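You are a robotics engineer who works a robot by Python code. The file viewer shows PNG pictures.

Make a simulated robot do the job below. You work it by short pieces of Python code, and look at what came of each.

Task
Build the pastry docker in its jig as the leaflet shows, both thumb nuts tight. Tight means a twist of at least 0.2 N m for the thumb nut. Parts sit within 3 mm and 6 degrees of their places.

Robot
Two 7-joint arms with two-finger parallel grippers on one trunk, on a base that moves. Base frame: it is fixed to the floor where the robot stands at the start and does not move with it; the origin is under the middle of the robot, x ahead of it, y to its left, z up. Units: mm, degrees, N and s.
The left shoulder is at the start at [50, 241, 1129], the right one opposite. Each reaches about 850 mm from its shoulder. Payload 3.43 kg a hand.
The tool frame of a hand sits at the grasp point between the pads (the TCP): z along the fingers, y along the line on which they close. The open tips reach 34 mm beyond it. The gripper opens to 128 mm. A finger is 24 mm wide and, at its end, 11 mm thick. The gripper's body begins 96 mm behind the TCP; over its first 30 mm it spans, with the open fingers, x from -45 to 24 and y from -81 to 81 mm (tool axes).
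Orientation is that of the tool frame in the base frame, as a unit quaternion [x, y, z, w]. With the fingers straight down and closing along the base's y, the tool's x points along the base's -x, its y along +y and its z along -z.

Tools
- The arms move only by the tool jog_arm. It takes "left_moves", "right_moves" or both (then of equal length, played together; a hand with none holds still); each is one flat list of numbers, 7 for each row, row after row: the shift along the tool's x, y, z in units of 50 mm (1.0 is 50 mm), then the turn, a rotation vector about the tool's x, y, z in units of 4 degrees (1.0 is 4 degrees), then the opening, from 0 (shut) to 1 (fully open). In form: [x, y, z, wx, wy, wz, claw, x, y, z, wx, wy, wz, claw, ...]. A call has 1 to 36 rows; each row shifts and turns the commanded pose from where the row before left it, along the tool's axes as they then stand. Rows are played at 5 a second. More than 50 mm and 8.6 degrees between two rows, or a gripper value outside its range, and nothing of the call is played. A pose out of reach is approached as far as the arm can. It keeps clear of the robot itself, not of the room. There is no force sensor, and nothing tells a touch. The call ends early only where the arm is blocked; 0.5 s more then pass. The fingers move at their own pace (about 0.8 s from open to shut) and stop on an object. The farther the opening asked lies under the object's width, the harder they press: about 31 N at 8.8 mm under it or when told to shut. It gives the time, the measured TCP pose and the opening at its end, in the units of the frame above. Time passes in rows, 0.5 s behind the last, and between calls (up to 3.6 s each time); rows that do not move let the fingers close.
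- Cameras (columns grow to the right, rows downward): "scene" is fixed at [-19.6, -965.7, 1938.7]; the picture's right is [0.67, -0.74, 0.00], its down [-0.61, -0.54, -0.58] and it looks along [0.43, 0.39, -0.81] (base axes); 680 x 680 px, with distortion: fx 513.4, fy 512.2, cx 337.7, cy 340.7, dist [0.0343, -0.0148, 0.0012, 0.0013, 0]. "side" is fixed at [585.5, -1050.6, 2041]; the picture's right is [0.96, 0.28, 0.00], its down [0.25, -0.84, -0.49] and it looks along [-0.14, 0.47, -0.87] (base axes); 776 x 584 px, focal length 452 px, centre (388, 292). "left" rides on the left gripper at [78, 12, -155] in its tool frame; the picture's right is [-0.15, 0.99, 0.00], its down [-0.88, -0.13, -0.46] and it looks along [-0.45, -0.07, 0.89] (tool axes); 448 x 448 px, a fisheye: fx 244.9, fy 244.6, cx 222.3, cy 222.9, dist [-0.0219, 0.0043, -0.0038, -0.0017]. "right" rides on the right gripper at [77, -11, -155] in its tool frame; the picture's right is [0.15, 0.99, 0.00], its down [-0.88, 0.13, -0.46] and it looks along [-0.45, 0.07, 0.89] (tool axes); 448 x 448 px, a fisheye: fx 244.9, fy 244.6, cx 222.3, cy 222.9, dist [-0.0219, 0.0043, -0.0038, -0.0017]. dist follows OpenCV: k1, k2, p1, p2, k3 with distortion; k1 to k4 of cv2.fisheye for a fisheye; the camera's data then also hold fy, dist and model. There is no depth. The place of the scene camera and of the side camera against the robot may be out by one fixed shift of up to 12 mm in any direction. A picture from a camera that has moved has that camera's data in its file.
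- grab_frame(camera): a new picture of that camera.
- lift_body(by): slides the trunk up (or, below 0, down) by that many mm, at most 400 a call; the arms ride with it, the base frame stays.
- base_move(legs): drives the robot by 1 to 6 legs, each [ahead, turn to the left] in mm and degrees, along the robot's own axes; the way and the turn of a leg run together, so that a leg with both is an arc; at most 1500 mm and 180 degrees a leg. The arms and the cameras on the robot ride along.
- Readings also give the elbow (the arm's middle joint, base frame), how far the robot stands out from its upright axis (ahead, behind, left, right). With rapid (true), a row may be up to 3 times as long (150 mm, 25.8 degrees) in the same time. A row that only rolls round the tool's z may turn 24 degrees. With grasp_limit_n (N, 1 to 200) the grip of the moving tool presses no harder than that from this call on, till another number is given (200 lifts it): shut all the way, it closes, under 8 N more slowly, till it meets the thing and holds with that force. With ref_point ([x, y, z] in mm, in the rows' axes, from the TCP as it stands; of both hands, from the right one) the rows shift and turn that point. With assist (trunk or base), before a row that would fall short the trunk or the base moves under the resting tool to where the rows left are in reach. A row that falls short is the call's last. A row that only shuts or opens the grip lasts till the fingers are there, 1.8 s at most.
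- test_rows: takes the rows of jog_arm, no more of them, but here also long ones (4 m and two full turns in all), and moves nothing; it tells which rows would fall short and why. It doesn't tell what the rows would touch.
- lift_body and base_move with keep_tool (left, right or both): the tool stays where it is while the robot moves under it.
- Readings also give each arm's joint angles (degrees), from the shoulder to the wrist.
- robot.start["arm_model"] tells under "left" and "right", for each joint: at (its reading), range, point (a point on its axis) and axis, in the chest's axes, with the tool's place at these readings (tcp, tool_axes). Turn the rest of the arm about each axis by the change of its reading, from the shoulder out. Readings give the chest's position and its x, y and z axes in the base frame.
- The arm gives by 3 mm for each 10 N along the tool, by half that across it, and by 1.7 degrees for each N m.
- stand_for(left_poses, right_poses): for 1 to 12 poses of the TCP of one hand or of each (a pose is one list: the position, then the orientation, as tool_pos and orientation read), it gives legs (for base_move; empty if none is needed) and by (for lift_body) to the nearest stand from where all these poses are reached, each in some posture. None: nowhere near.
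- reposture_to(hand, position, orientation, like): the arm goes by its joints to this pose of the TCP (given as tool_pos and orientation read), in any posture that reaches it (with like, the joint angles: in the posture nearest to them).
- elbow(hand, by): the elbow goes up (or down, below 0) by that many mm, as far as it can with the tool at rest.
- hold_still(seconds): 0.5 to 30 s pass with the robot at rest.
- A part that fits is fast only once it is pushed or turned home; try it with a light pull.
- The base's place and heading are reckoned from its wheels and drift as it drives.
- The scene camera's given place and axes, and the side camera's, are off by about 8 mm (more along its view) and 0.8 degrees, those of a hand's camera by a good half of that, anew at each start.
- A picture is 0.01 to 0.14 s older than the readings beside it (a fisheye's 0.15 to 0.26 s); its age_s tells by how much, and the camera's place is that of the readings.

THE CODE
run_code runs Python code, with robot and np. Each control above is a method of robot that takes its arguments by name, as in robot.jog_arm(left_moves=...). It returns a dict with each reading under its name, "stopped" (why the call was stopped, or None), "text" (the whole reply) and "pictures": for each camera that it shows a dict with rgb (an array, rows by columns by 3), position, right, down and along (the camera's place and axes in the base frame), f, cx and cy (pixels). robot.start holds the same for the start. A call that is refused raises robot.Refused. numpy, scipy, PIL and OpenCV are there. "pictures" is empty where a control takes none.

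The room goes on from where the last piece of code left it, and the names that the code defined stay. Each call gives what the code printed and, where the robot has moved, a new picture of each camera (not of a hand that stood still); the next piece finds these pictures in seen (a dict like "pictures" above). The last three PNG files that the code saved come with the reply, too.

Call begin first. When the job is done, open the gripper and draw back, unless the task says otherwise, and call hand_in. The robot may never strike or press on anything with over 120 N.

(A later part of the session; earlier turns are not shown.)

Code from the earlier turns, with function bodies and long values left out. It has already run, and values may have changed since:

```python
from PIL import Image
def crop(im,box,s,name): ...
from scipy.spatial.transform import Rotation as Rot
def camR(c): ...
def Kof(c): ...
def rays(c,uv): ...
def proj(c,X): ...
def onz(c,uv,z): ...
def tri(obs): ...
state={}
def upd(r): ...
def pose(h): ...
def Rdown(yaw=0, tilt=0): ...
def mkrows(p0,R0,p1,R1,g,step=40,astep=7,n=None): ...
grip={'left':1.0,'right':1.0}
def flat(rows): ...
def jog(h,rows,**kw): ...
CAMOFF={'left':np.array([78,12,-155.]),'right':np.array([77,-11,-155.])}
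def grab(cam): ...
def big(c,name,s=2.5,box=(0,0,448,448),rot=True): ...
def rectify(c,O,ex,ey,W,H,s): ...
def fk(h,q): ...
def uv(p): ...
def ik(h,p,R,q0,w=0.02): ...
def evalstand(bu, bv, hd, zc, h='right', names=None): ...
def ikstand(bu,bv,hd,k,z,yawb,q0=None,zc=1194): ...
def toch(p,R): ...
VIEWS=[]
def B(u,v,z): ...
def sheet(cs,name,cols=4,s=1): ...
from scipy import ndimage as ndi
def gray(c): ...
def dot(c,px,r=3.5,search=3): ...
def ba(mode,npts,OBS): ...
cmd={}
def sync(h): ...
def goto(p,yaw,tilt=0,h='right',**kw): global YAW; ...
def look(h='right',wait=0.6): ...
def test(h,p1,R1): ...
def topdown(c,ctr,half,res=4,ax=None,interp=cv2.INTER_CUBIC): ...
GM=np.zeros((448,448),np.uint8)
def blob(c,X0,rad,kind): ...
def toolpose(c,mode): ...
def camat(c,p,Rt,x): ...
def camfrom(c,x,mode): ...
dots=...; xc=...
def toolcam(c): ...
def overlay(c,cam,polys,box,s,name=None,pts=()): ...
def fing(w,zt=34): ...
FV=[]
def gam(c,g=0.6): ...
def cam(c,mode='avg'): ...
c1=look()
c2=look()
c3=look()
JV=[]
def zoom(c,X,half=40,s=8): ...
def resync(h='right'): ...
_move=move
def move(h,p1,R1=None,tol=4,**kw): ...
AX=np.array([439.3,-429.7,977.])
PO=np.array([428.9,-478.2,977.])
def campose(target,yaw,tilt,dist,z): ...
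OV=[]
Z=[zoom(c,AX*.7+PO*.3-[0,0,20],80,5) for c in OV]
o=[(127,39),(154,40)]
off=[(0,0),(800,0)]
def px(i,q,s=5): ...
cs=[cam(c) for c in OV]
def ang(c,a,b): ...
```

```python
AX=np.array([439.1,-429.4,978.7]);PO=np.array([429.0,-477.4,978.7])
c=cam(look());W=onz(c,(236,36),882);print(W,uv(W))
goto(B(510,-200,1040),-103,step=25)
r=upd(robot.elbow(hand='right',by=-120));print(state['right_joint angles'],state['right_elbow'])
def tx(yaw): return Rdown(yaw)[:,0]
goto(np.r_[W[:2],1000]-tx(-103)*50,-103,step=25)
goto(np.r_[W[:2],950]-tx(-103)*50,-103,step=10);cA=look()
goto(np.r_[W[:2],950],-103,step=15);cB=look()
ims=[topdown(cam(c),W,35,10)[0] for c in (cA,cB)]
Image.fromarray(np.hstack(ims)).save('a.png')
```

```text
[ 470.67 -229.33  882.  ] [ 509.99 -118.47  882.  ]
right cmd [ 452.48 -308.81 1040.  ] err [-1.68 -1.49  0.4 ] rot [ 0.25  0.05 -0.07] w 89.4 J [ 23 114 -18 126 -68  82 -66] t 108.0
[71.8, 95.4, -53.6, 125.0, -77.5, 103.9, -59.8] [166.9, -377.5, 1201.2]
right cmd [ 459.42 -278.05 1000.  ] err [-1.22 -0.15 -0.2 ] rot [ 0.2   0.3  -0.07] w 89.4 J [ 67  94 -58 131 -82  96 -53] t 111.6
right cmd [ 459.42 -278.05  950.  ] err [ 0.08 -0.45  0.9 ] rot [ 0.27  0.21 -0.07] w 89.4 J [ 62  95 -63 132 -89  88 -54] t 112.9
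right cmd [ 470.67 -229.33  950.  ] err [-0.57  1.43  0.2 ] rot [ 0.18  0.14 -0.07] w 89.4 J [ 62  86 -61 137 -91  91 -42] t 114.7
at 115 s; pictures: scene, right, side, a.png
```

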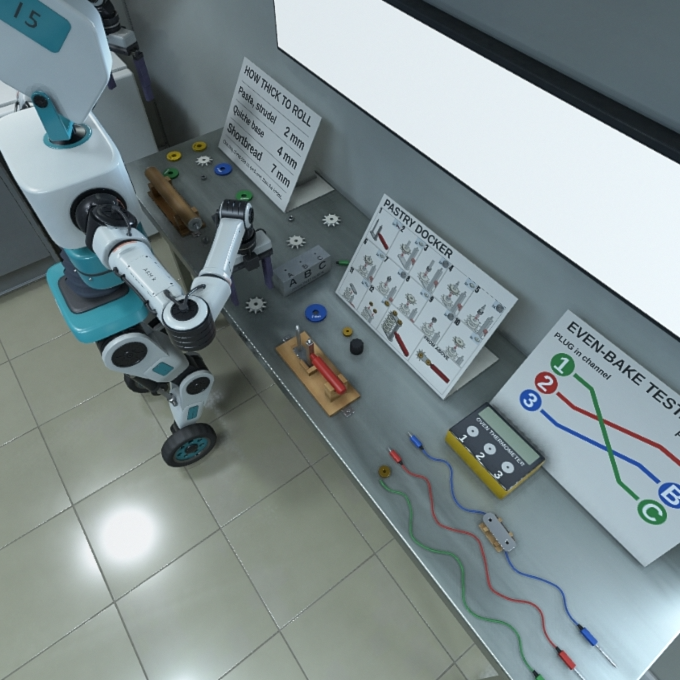

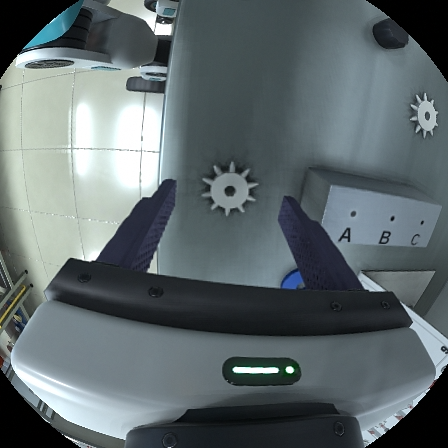

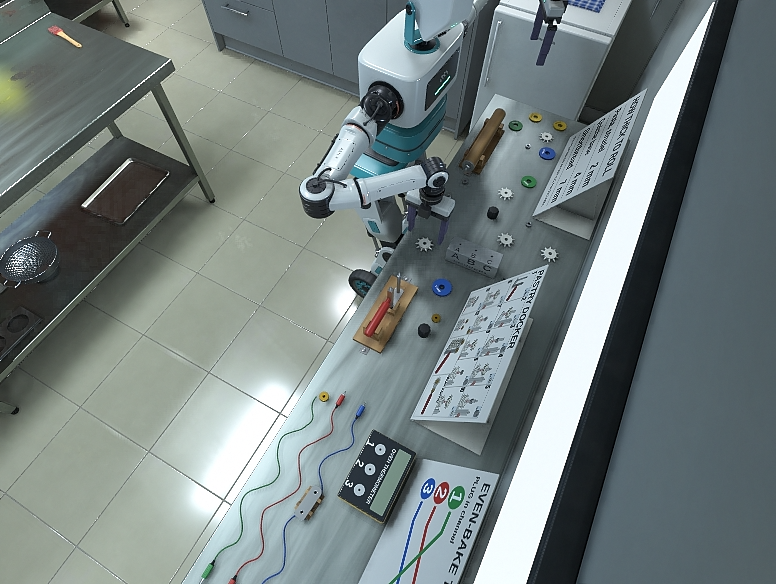

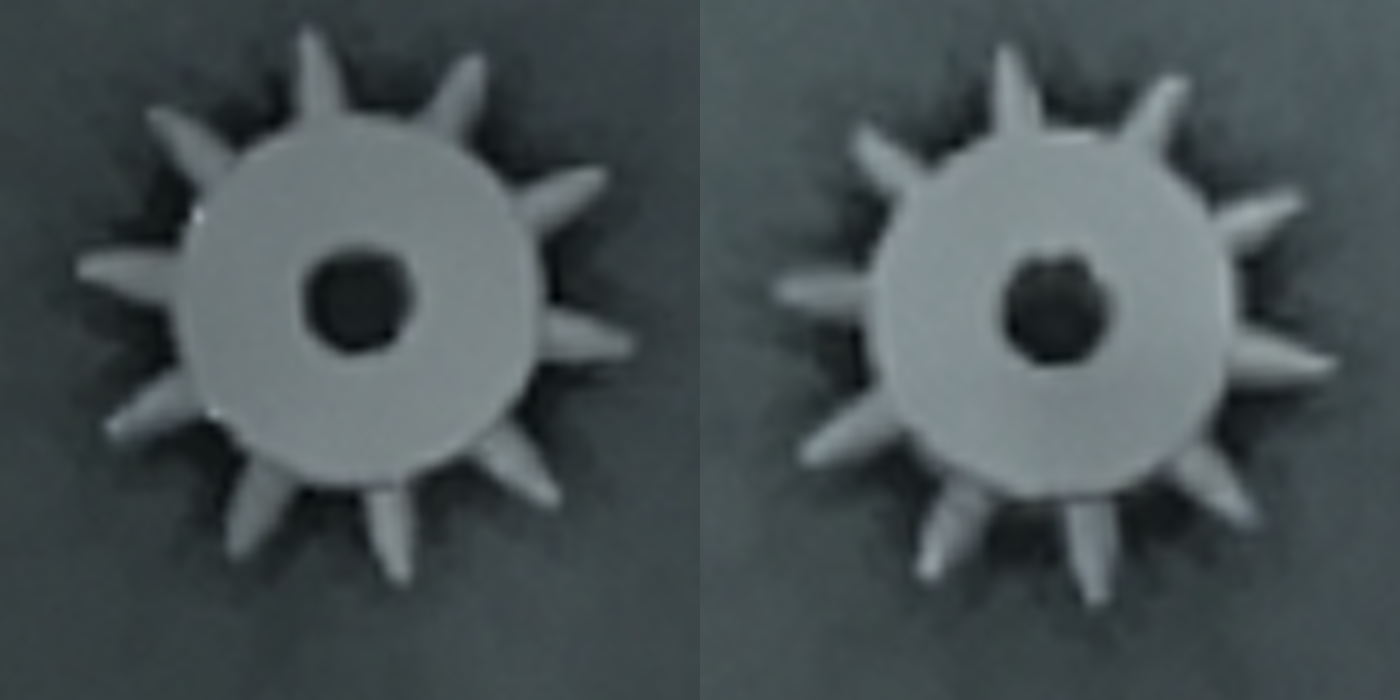

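```python
def sampler(c,sig=0.5):
    g=ndi.gaussian_filter(gray(c),sig) if sig else gray(c); g=ndi.spline_filter(g,3)
    def f(cm,X):
        m=proj(cm,X.reshape(-1,3));return ndi.map_coordinates(g,[m[:,1],m[:,0]],order=3,prefilter=False,mode='nearest').reshape(X.shape[:-1])
    return f
from scipy.optimize import minimize
TH=np.radians(np.arange(0,360,7.5));CS=np.c_[np.cos(TH),np.sin(TH),0*TH]
def findwheel(cm,X0,search=6,mask=None):
    f=sampler(cm)
    def sc(d):
        X=X0+np.r_[d,0];s=0
        for r,sg,w in((18.4,1,1),(5.4,-1,1)):
            e=sg*(f(cm,X+CS*(r-.7))-f(cm,X+CS*(r+.7)));s+=w*np.mean(np.sign(e)*np.abs(e)**.7)
        return -s
    G=[(a,b) for a in np.arange(-search,search+.1,1.) for b in np.arange(-search,search+.1,1.)]
    d=min(G,key=sc);o=minimize(sc,d,method='Nelder-Mead',options=dict(xatol=.02,fatol=1e-3,initial_simplex=np.array(d)+np.array([[0,0],[.5,0],[0,.5]])))
    X=X0+np.r_[o.x,0]
    t=np.radians(np.arange(0,360,2.));cs_=np.c_[np.cos(t),np.sin(t),0*t]
    v=sum(f(cm,X+[0,0,-4]+cs_*r) for r in(21,22.5,24));ph=np.degrees(np.angle((v*np.exp(10j*t)).sum()))/10
    return X,ph,-o.fun
for name,X0 in dict(w2=[709,-144,881.],w3=[682,42.5,881.],w1old=[476,-144.5,881.]).items():
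    obs=[]
    for c in VIEWS+[FV[2]]+([c1,c2,c3] if name!='w1old' else []):
        cm=cam(c);q=proj(cm,np.array(X0)+CS*22).round().astype(int)
        if q.min()<2 or q.max()>445 or GM[q[:,1],q[:,0]].any(): continue
        X,ph,s=findwheel(cm,np.array(X0),4)
        if s>10: obs.append((cm,proj(cm,X)[0]))
    X,e=tri(obs);print(name,X,e)
for c in (cA,cB): print(findwheel(cam(c),W,8))
```

```text
w2 [ 714.1  -146.08  881.31] [0.58 0.13 0.66 0.29 0.43 0.24 0.9  0.66 1.19 0.61 1.11 0.67]
w3 [683.94  43.46 880.89] [0.61 0.79 0.27 0.44 1.01 0.3  0.23 0.61 0.82]
w1old [ 476.28 -146.39  881.89] [0.44 0.94 0.37 0.65 0.57 0.56 0.86 0.65 0.29 0.43 0.41 0.82]
(array([ 471.4 , -234.28,  882.  ]), np.float64(8.356586982016102), np.float64(31.609157350459363))
(array([ 471.04, -233.16,  882.  ]), np.float64(8.200351140264443), np.float64(31.85854212389866))
at 115 s; pictures: none, as the robot has not moved
```

```python
W=(findwheel(cam(cA),np.r_[W[:2],881.3],8)[0]+findwheel(cam(cB),np.r_[W[:2],881.3],8)[0])/2;print(W)
goto(np.r_[W[:2],930],-99.7,g=0.56,step=8)
goto(np.r_[W[:2],913],-99.7,step=4)
prev=None
for z in (913,911.5,910,908.5,907,905.5,904):
    move('right',np.r_[W[:2],z],quiet=True);c=look();cm=cam(c)
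    d=np.array([dot(c,proj(cm,X)[0]) for X in dots[1:]])
    print(z,toolpose(c,'avg')[0],d.ravel(),None if prev is None else (d-prev).ravel())
    if prev is not None and np.mean((d-prev)[:,0])<0.45: print('touch');break
    prev=d
```

```text
[ 471.23 -233.89  881.3 ]
right cmd [ 471.23 -233.89  930.  ] err [ 0.07  0.69 -0.2 ] rot [ 0.26  0.22 -0.12] w 71.4 J [ 59  87 -64 136 -94  88 -46] t 116.3
right cmd [ 471.23 -233.89  913.  ] err [-0.93 -0.31 -0.3 ] rot [ 0.26  0.22 -0.12] w 71.4 J [ 57  86 -65 135 -97  86 -46] t 117.7
913 [ 469.67 -234.28  913.28] [411.08 242.02 439.11 246.24] None
911.5 [ 470.49 -233.11  911.7 ] [411.79 242.47 439.75 246.63] [0.71 0.45 0.64 0.39]
Traceback (most recent call last):
  File "code33", line 8, in <module>
    d=np.array([dot(c,proj(cm,X)[0]) for X in dots[1:]])
                ~~~^^^^^^^^^^^^^^^^^
  File "code21", line 10, in dot
    d=np.hypot(xx-cx,yy-cy);bg=np.median(G[(d>r+.5)&(d<r+2.5)]);W=np.clip(bg-G-0.1*(bg-G.min()),0,None)*(d<r+.5)
                                         ~^^^^^^^^^^^^^^^^^^^^
IndexError: boolean index did not match indexed array along axis 1; size of axis is 14 but size of corresponding boolean axis is 15
at 121 s; pictures: scene, right, side
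```

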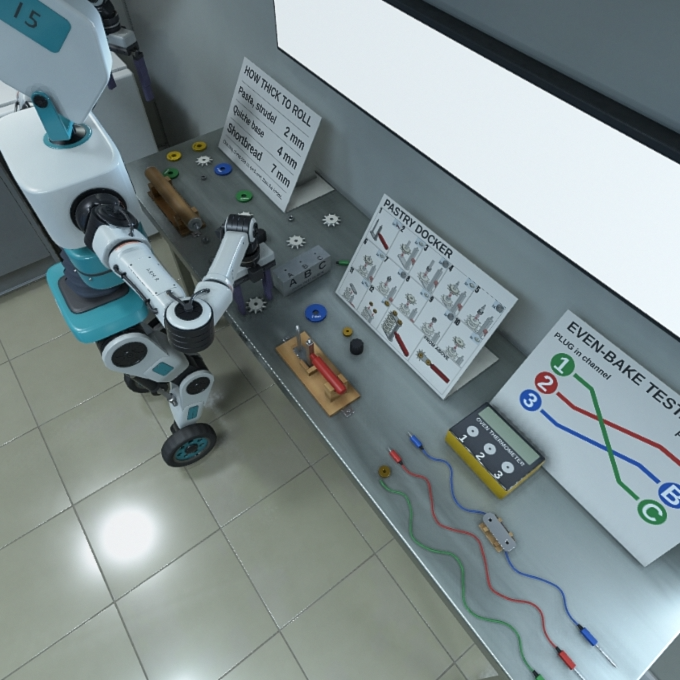

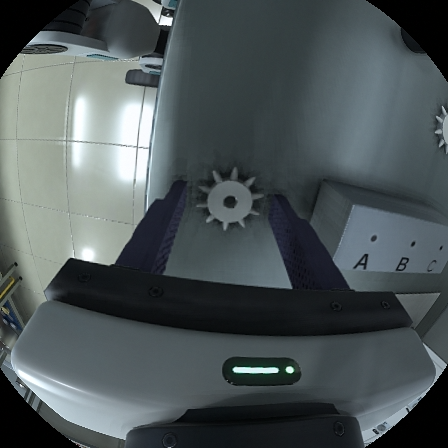

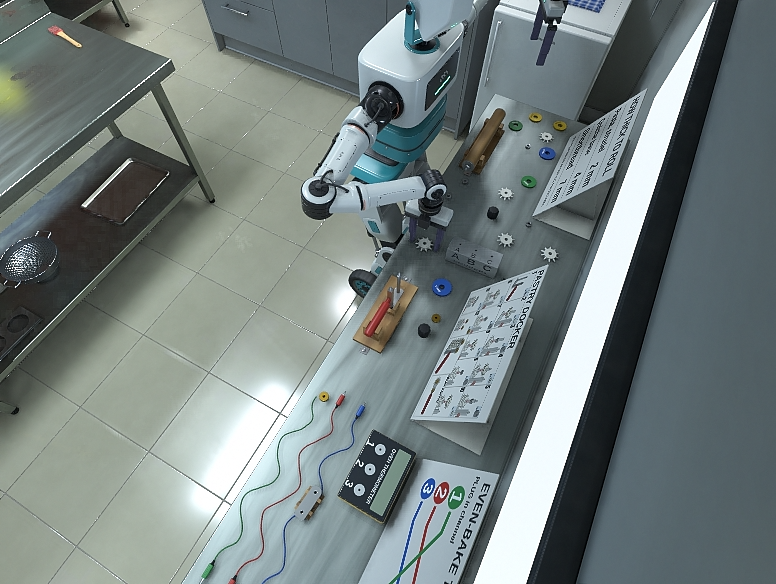

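```python
prev=None
for z in (910,908.5,907,905.5,904):
    move('right',np.r_[W[:2],z],quiet=True);c=look();cm=cam(c)
    d=np.array([dot(c,proj(cm,X)[0]) for X in dots[:2]])
    print(z,toolpose(c,'avg')[0],d.ravel(),None if prev is None else (d-prev).ravel())
    if prev is not None and np.mean((d-prev)[:,0])<0.35: print('touch');break
    prev=d
```

```text
910 [ 469.45 -233.82  910.58] [373.3  237.98 412.67 243.41] None
908.5 [ 470.24 -234.21  908.75] [373.97 238.62 413.34 244.02] [0.67 0.64 0.66 0.61]
907 [ 469.84 -234.2   908.57] [374.93 239.75 414.23 245.09] [0.96 1.13 0.9  1.07]
905.5 [ 470.38 -233.72  906.33] [375.89 240.79 415.24 245.98] [0.97 1.04 1.01 0.89]
904 [ 470.5  -233.97  904.68] [376.89 241.87 416.17 246.98] [1.   1.08 0.93 1.  ]
at 126 s; pictures: scene, right, side
```

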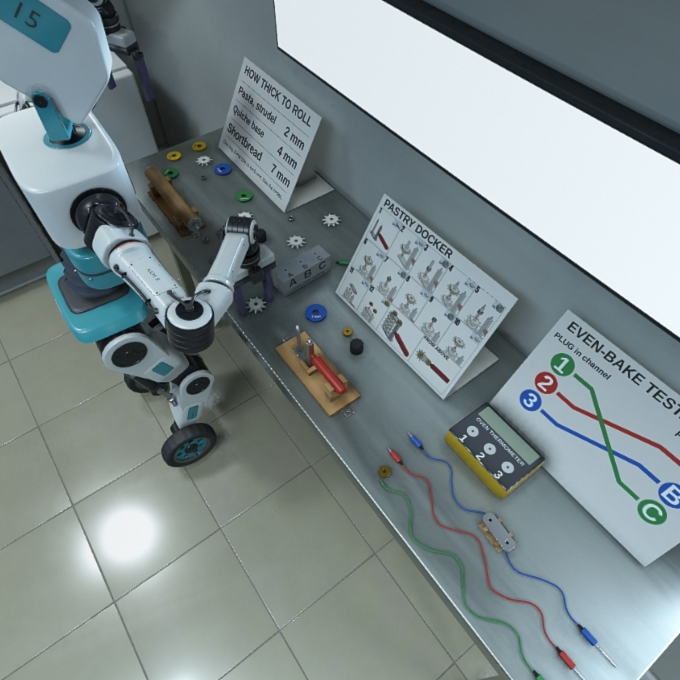

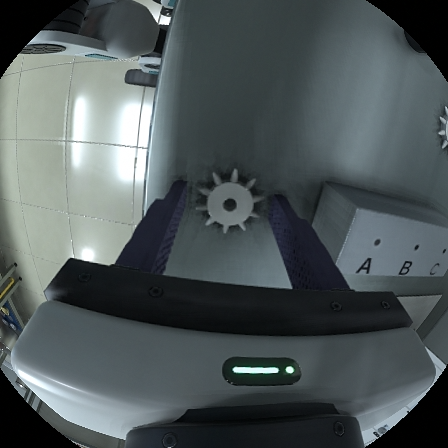

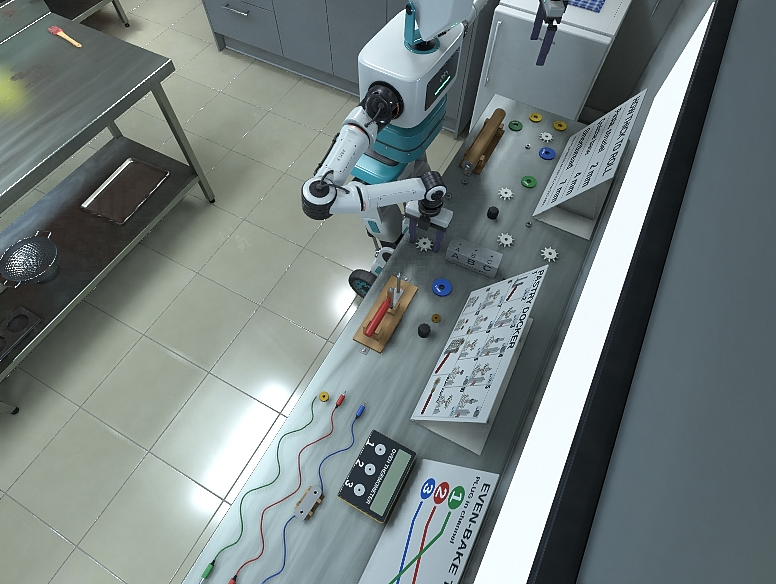

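```python
for z in (903,902,901,900,899):
    move('right',np.r_[W[:2],z],quiet=True);c=look();cm=cam(c)
    d=np.array([dot(c,proj(cm,X)[0]) for X in dots[:2]])
    print(z,toolpose(c,'avg')[0],d.ravel(),None if prev is None else (d-prev).ravel())
    if prev is not None and np.mean((d-prev))<0.3: print('touch');break
    prev=d
big(gam(c),'a.png',7,(160,150,320,260),rot=False)
```

```text
903 [ 470.67 -233.27  904.38] [376.47 242.26 415.74 247.14] [-0.42  0.39 -0.43  0.16]
touch
at 127 s; pictures: scene, side, a.png
```

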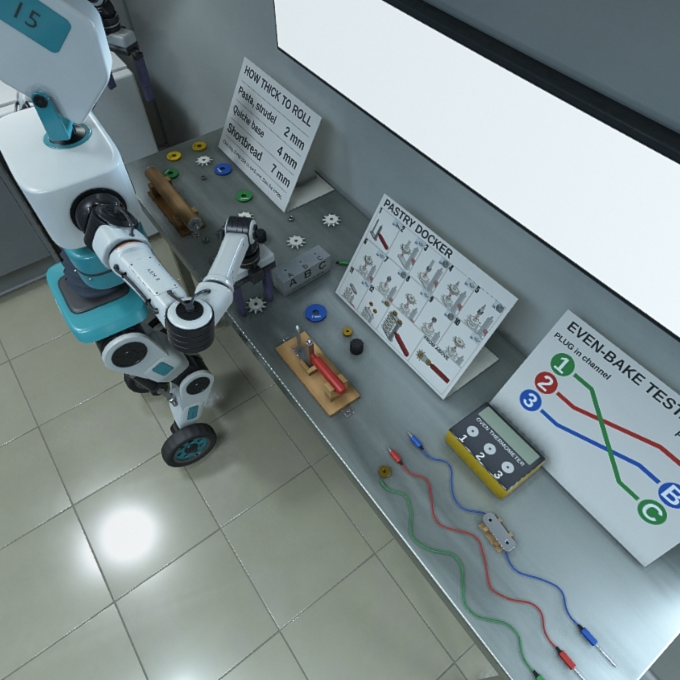

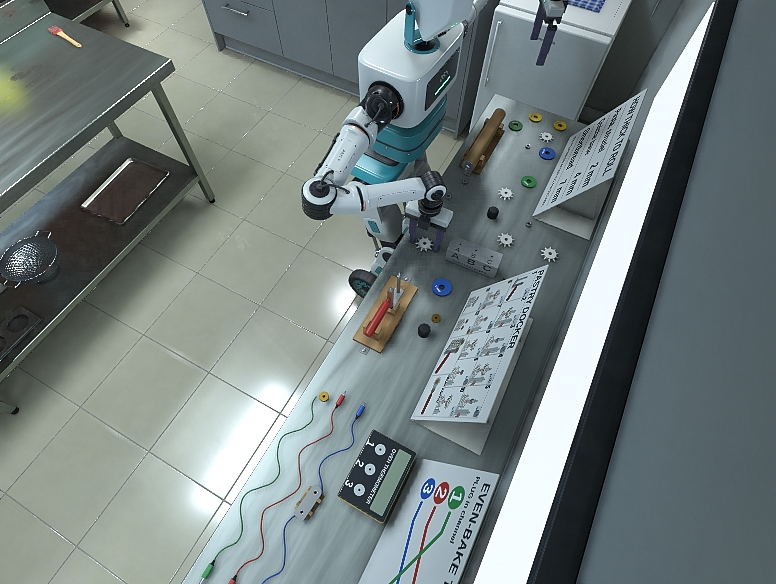

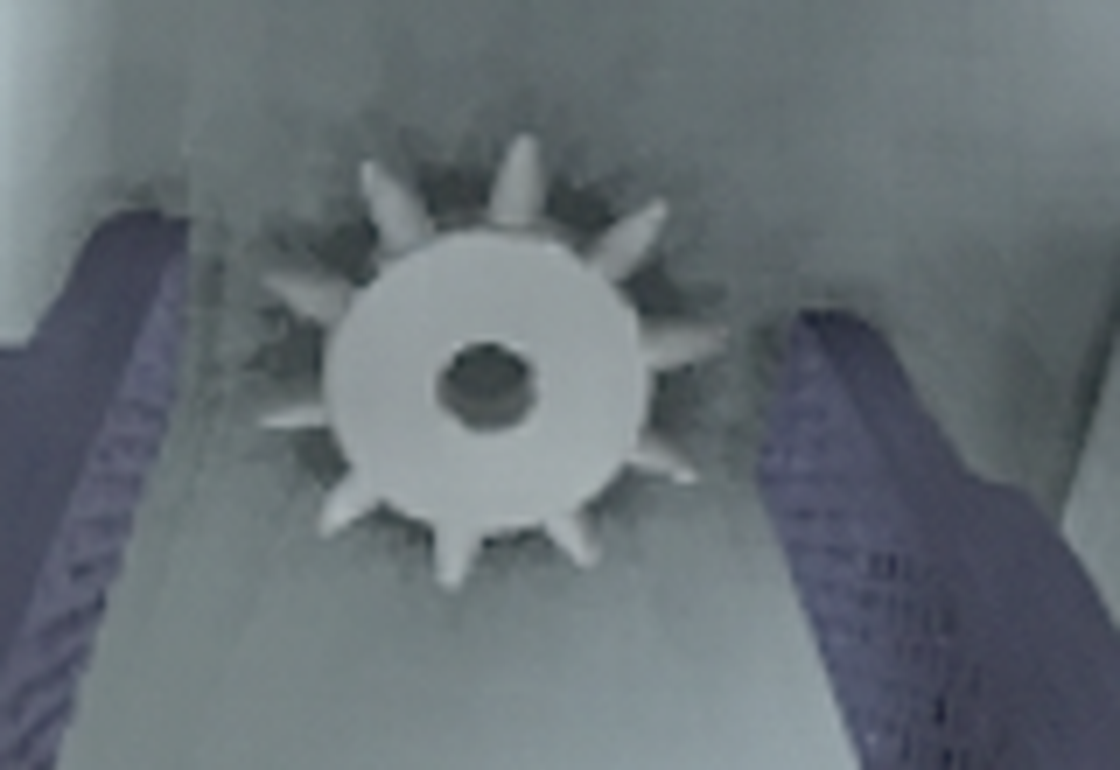

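```python
move('right',np.r_[W[:2],908],quiet=True)
move('right',np.r_[W[:2],906])
def close(f=15,g=0):
    grip['right']=g
    r=jog('right',[[0,0,0,0,0,0,g]],grasp_limit_n=f); upd(robot.hold_still(seconds=0.5)); print('width',state['right_grip_width'])
close(15)
g0=look()
move('right',np.r_[W[:2],930],step=6)
g1=look();print(g1['w'])
I=np.hstack([np.array(overlay(gam(c),toolcam(c),[],(175,160,285,250),6,pts=[([(0,0,24.5)],'red')])) for c in (g0,g1)]);Image.fromarray(I).save('a.png')
for c in (g0,g1): print(findwheel(toolcam(c),np.array([0,0,24.7]),3))
```

```text
right cmd [ 471.23 -233.89  906.  ] err [ 0.17 -0.21  0.4 ] rot [0.34 0.13 0.04] w 71.4 J [ 56  86 -66 135 -98  85 -46] t 128.4
width 55.0
right cmd [ 471.23 -233.89  930.  ] err [0.37 0.39 1.1 ] rot [0.34 0.13 0.04] w 55.0 J [ 58  87 -63 136 -94  88 -46] t 132.0
55.0
(array([-1.09,  0.22, 24.7 ]), np.float64(1.012669857836129), np.float64(28.316678862046885))
(array([-1.1 ,  0.24, 24.7 ]), np.float64(0.32578162766671837), np.float64(23.9781309407594))
at 133 s; pictures: scene, right, side, a.png
```

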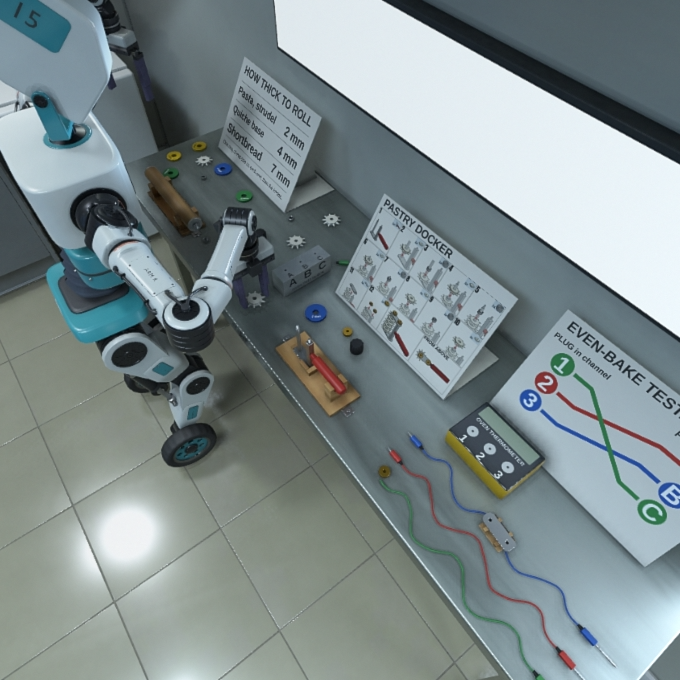

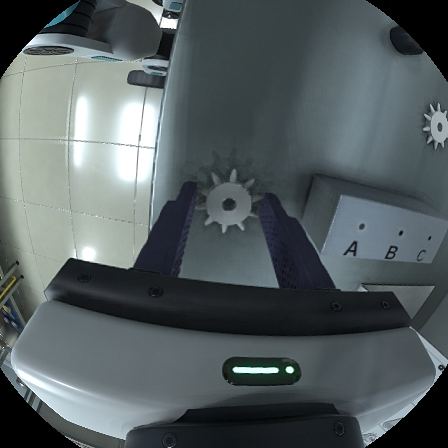

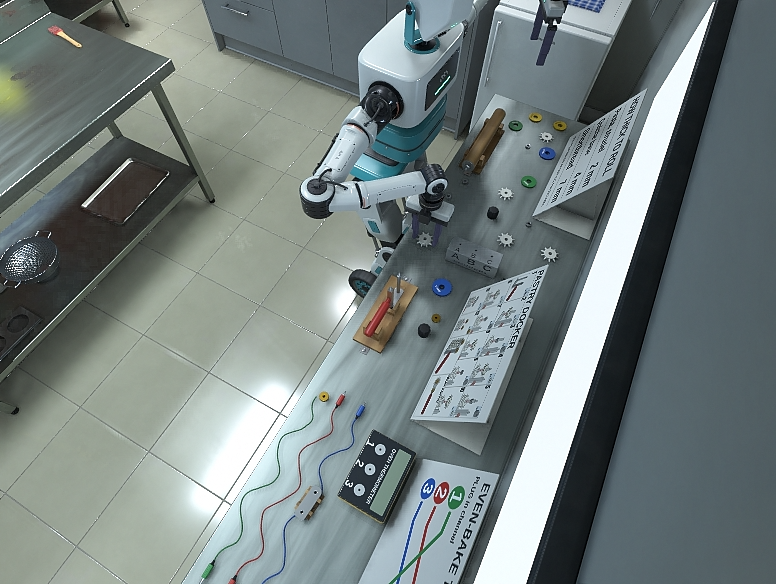

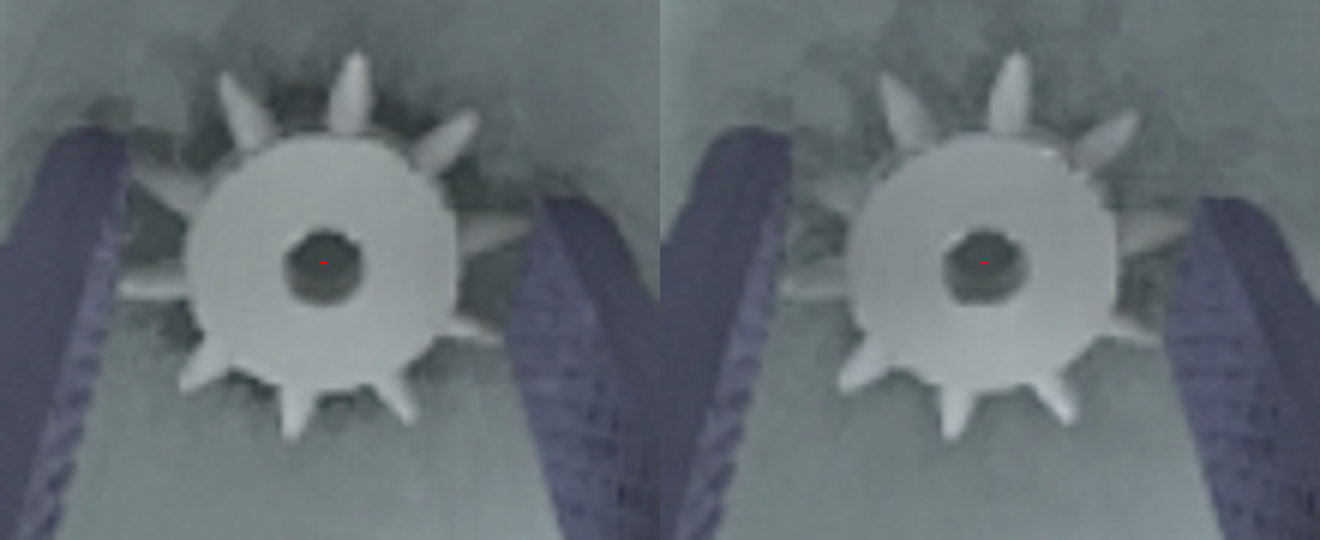

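```python
JY=-102.0  # yaw at the jig
def circ(X,r,n=33): t=np.linspace(0,2*np.pi,n);return np.asarray(X)+np.c_[r*np.cos(t),r*np.sin(t),0*t]
def jigpolys():
    e=(PO-AX);e[2]=0;e/=np.linalg.norm(e);n=np.array([-e[1],e[0],0])
    sq=lambda z:[np.r_[PO[:2],z]+a*6.2*e+b*6.2*n for a,b in((1,1),(1,-1),(-1,-1),(-1,1),(1,1))]
    return [(circ(AX,4.5),'red'),(circ(AX+[0,0,11.8],3),'yellow'),(circ(np.r_[AX[:2],889],4.5),'cyan'),(sq(978.7),'red'),(circ(PO+[0,0,11.8],3),'yellow')]
def show(c,X=None,half=45,s=8,extra=[],name='a.png',g=.7):
    cm=cam(c);p=proj(cm,AX if X is None else X)[0].round().astype(int);box=(p[0]-half,p[1]-half,p[0]+half,p[1]+half)
    a=overlay(gam(c,g),cm,[],box,s);b=overlay(gam(c,g),cm,jigpolys()+extra,box,s)
    I=np.hstack([np.array(a),np.array(b)])
    if name: Image.fromarray(I).save(name)
    return I
move('right',np.r_[W[:2],1045],step=20)
goto(np.r_[AX[:2],1045]-tx(JY)*35,JY,step=20)
move('right',np.r_[AX[:2],1036]-tx(JY)*35,step=5)
h0=look();print(h0['w'],findwheel(toolcam(h0),np.array([-1,0,25.2]),2));show(h0,AX-[0,0,10],half=50,s=7)
```

```text
right cmd [ 471.23 -233.89 1045.  ] err [-1.33 -0.21  0.4 ] rot [ 0.34  0.13 -0.12] w 55.0 J [ 72  83 -49 132 -76 108 -44] t 134.2
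right cmd [ 431.82 -463.64 1045.  ] err [-0.82 -1.36 -2.5 ] rot [-0.09 -0.07 -0.09] w 55.0 J [ 65  99 -51  97 -84 103 -92] t 137.2
right cmd [ 431.82 -463.64 1036.  ] err [-0.12 -0.86 -0.6 ] rot [-0.09 -0.07 -0.09] w 55.0 J [ 64 100 -53  98 -84 101 -92] t 137.9
55.0 (array([-1.25,  0.17, 25.2 ]), np.float64(-2.4425958895719964), np.float64(30.14412775607707))
at 139 s; pictures: scene, right, side, a.png
```

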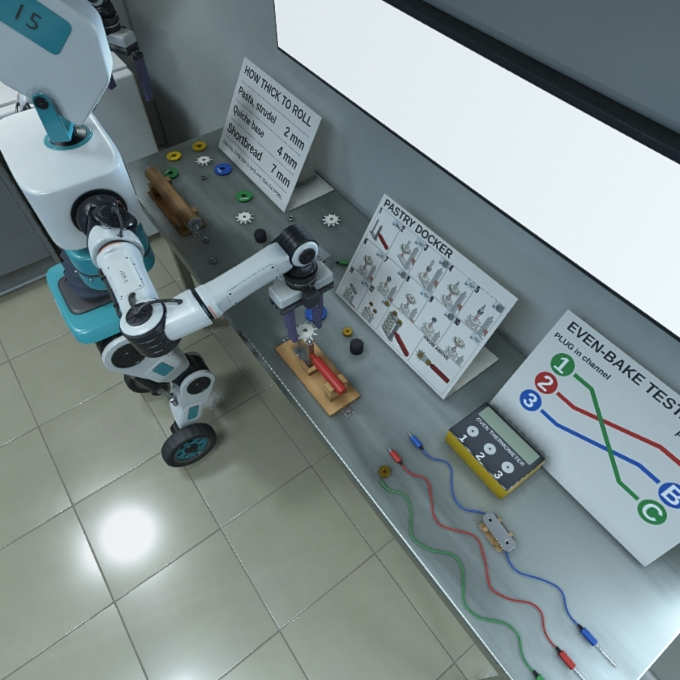

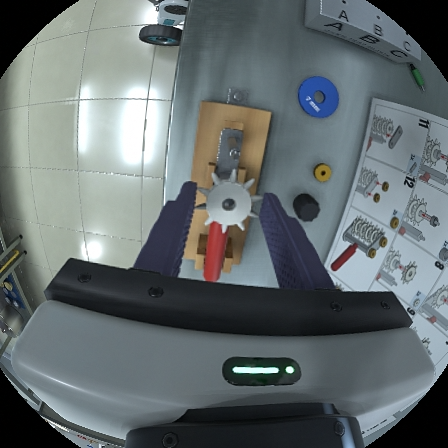

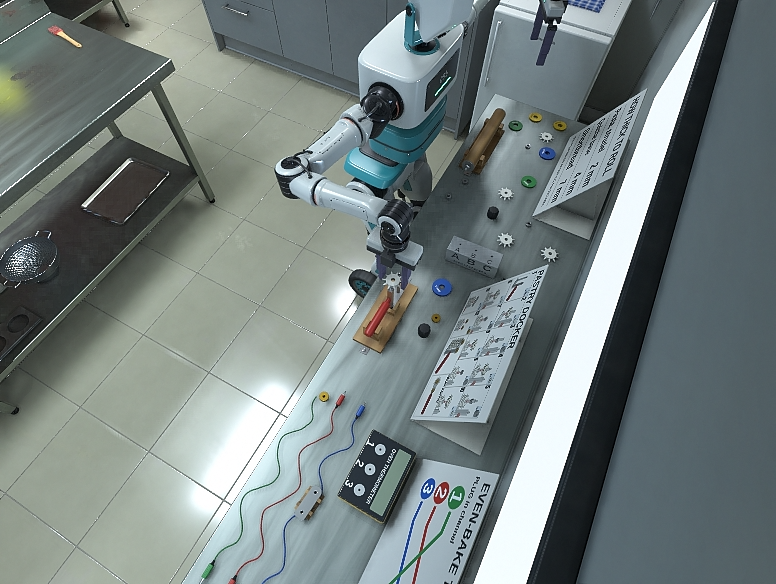

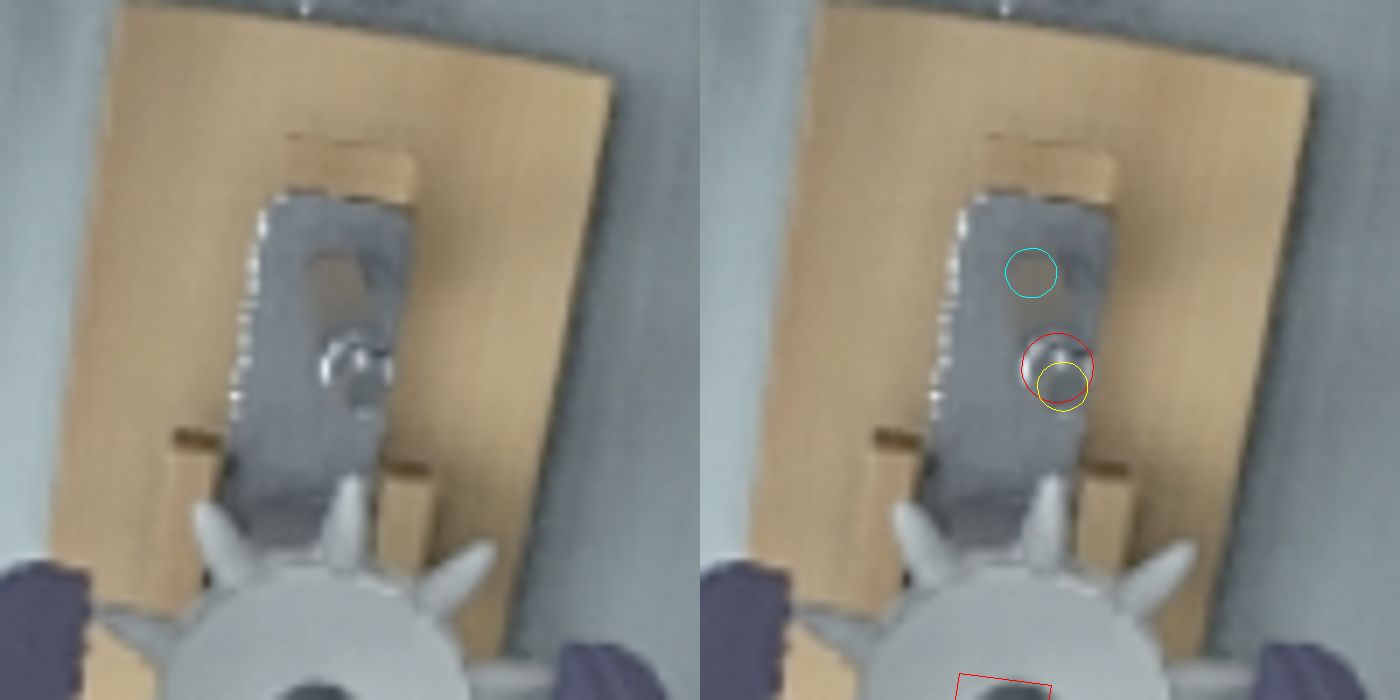

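```python
def zpx(c,q,X,half,s):
    p=proj(cam(c),X)[0].round().astype(int);return ((q[0]+.5)/s-.5+p[0]-half,(q[1]+.5)/s-.5+p[1]-half)
a=onz(cam(h0,'cmd'),zpx(h0,(357,371),AX-[0,0,10],50,7),978.7+0.5);print(a,a-AX)
hole=np.array([-1.25,.17,25.2]);RJ=Rdown(JY)
tgt=a-RJ@hole;print(tgt)
move('right',np.r_[tgt[:2],1036],step=10)
move('right',np.r_[tgt[:2],1028],step=4);h1=look()
move('right',np.r_[tgt[:2],1017],step=2);h2=look()
print(findwheel(toolcam(h2),hole,2))
Image.fromarray(np.vstack([show(c,AX+[0,0,-5],half=45,s=8,name=None) for c in (h1,h2)])).save('a.png')
```

```text
[ 439.72 -429.93  979.2 ] [ 0.62 -0.53  0.5 ]
[ 439.82 -428.67 1004.4 ]
right cmd [ 439.82 -428.67 1036.  ] err [-0.82 -0.73  0.3 ] rot [ 0.57  0.02 -0.09] w 55.0 J [ 63 100 -53 105 -82  99 -86] t 139.7
right cmd [ 439.82 -428.67 1028.  ] err [-1.62 -0.13 -1.2 ] rot [ 0.48 -0.05 -0.09] w 55.0 J [ 62 101 -54 105 -82  97 -86] t 140.4
right cmd [ 439.82 -428.67 1017.  ] err [ 0.08 -0.53  0.1 ] rot [ 0.48 -0.05 -0.09] w 55.0 J [ 62 101 -55 106 -83  95 -86] t 142.5
(array([-1.12,  0.13, 25.2 ]), np.float64(-2.198162629807701), np.float64(33.29302888137668))
at 143 s; pictures: scene, right, side, a.png
```

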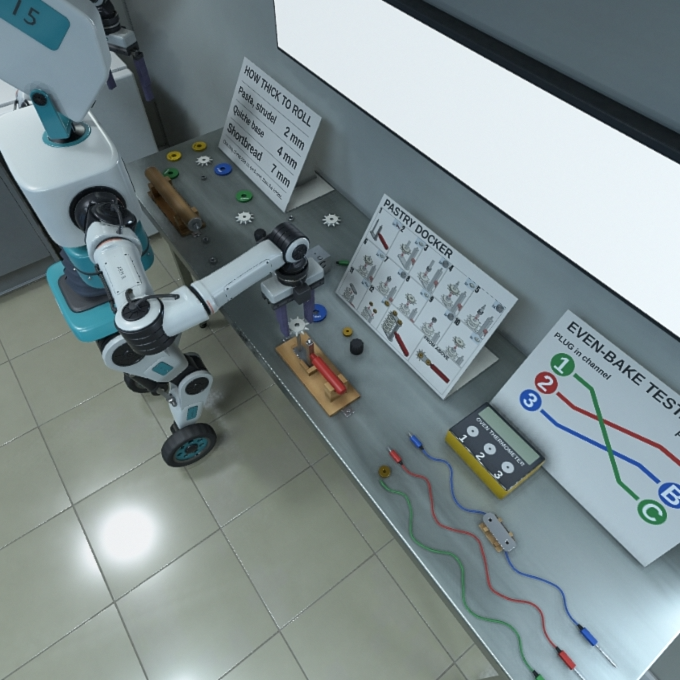

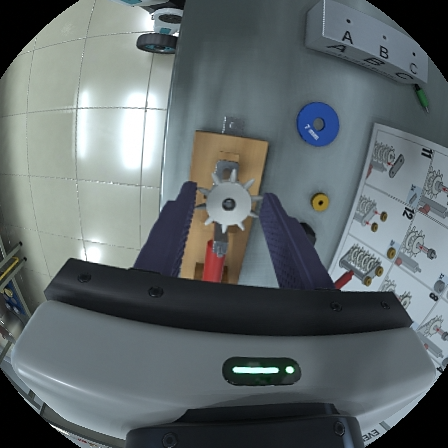

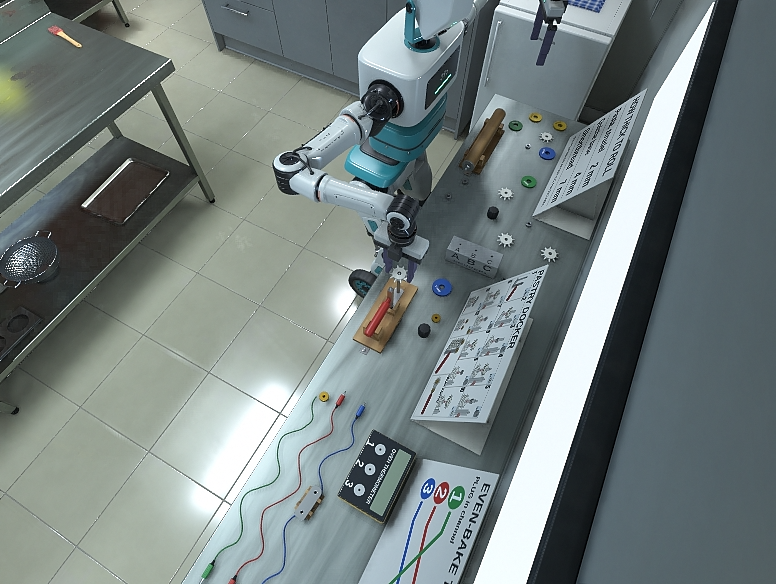

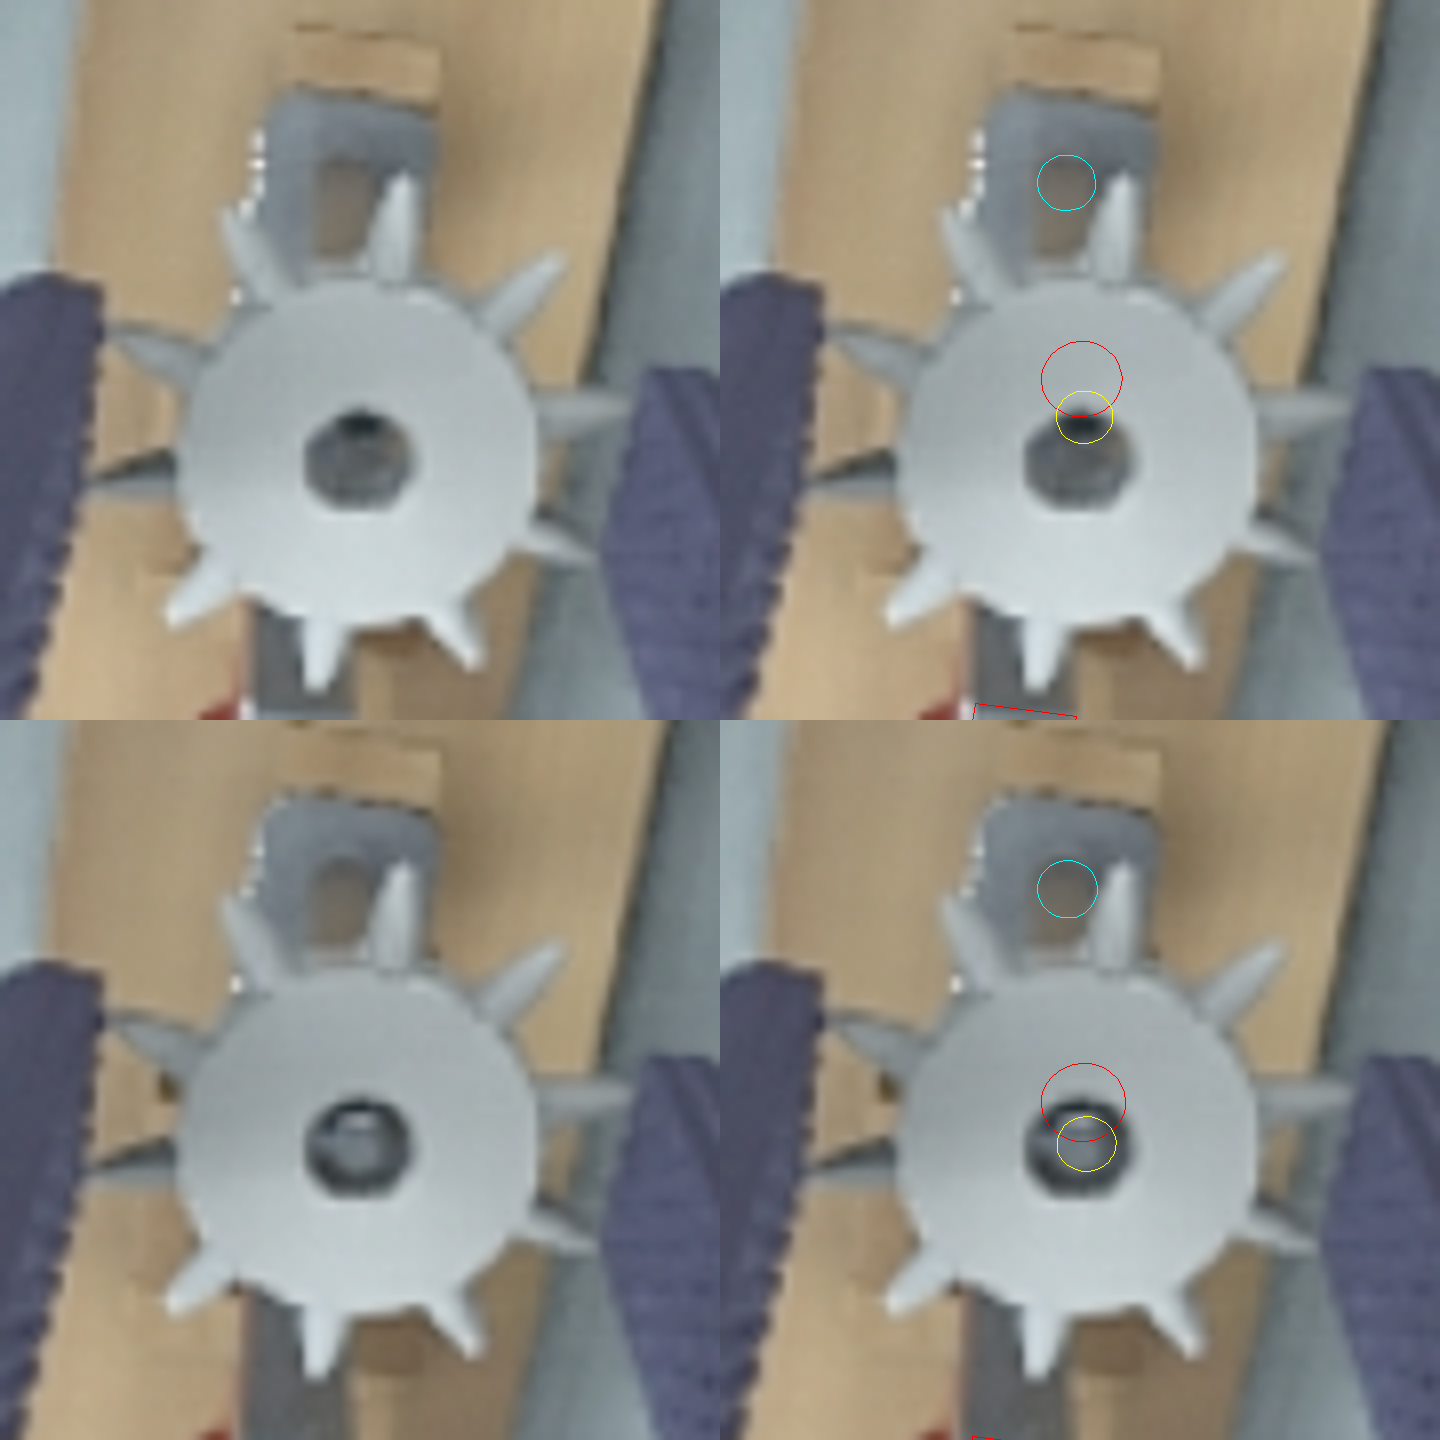

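```python
move('right',np.r_[tgt[:2],1009],step=2);c=look();w=findwheel(toolcam(c),hole,2);print(w)
if np.linalg.norm(w[0]-hole)<0.7:
    move('right',np.r_[tgt[:2],970],step=5);c=look();w=findwheel(toolcam(c),hole,2);print(w)
    move('right',np.r_[tgt[:2],935],step=5);c=look();w=findwheel(toolcam(c),hole,2);print(w)
    move('right',np.r_[tgt[:2],926],step=2);c=look();w=findwheel(toolcam(c),hole,2);print(w)
show(c,np.r_[AX[:2],915],half=60,s=6)
```

```text
right cmd [ 439.82 -428.67 1009.  ] err [-0.72 -0.53 -0.1 ] rot [ 0.57  0.02 -0.09] w 55.0 J [ 61 101 -56 106 -83  93 -86] t 144.3
(array([-1.19,  0.21, 25.2 ]), np.float64(-1.455332346596598), np.float64(29.85351743543343))
right cmd [ 439.82 -428.67  970.  ] err [ 0.78 -0.53 -2.  ] rot [ 0.48 -0.05 -0.09] w 55.0 J [ 58 102 -61 106 -84  86 -86] t 146.8
(array([-0.81,  0.14, 25.2 ]), np.float64(0.48550531216137827), np.float64(14.713704040870832))
right cmd [ 439.82 -428.67  935.  ] err [-0.92  1.27 -0.9 ] rot [ 0.57  0.02 -0.09] w 55.0 J [ 55 101 -65 106 -86  80 -86] t 149.1
(array([-0.87,  0.18, 25.2 ]), np.float64(-1.2060469793478101), np.float64(15.940208842641155))
right cmd [ 439.82 -428.67  926.  ] err [-0.72 -0.23 -1.  ] rot [ 0.57  0.02 -0.09] w 55.0 J [ 54 101 -66 106 -86  78 -86] t 150.9
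(array([-0.77,  0.22, 25.2 ]), np.float64(-1.2699951897100703), np.float64(16.765850830573108))
at 152 s; pictures: scene, right, side, a.png
```

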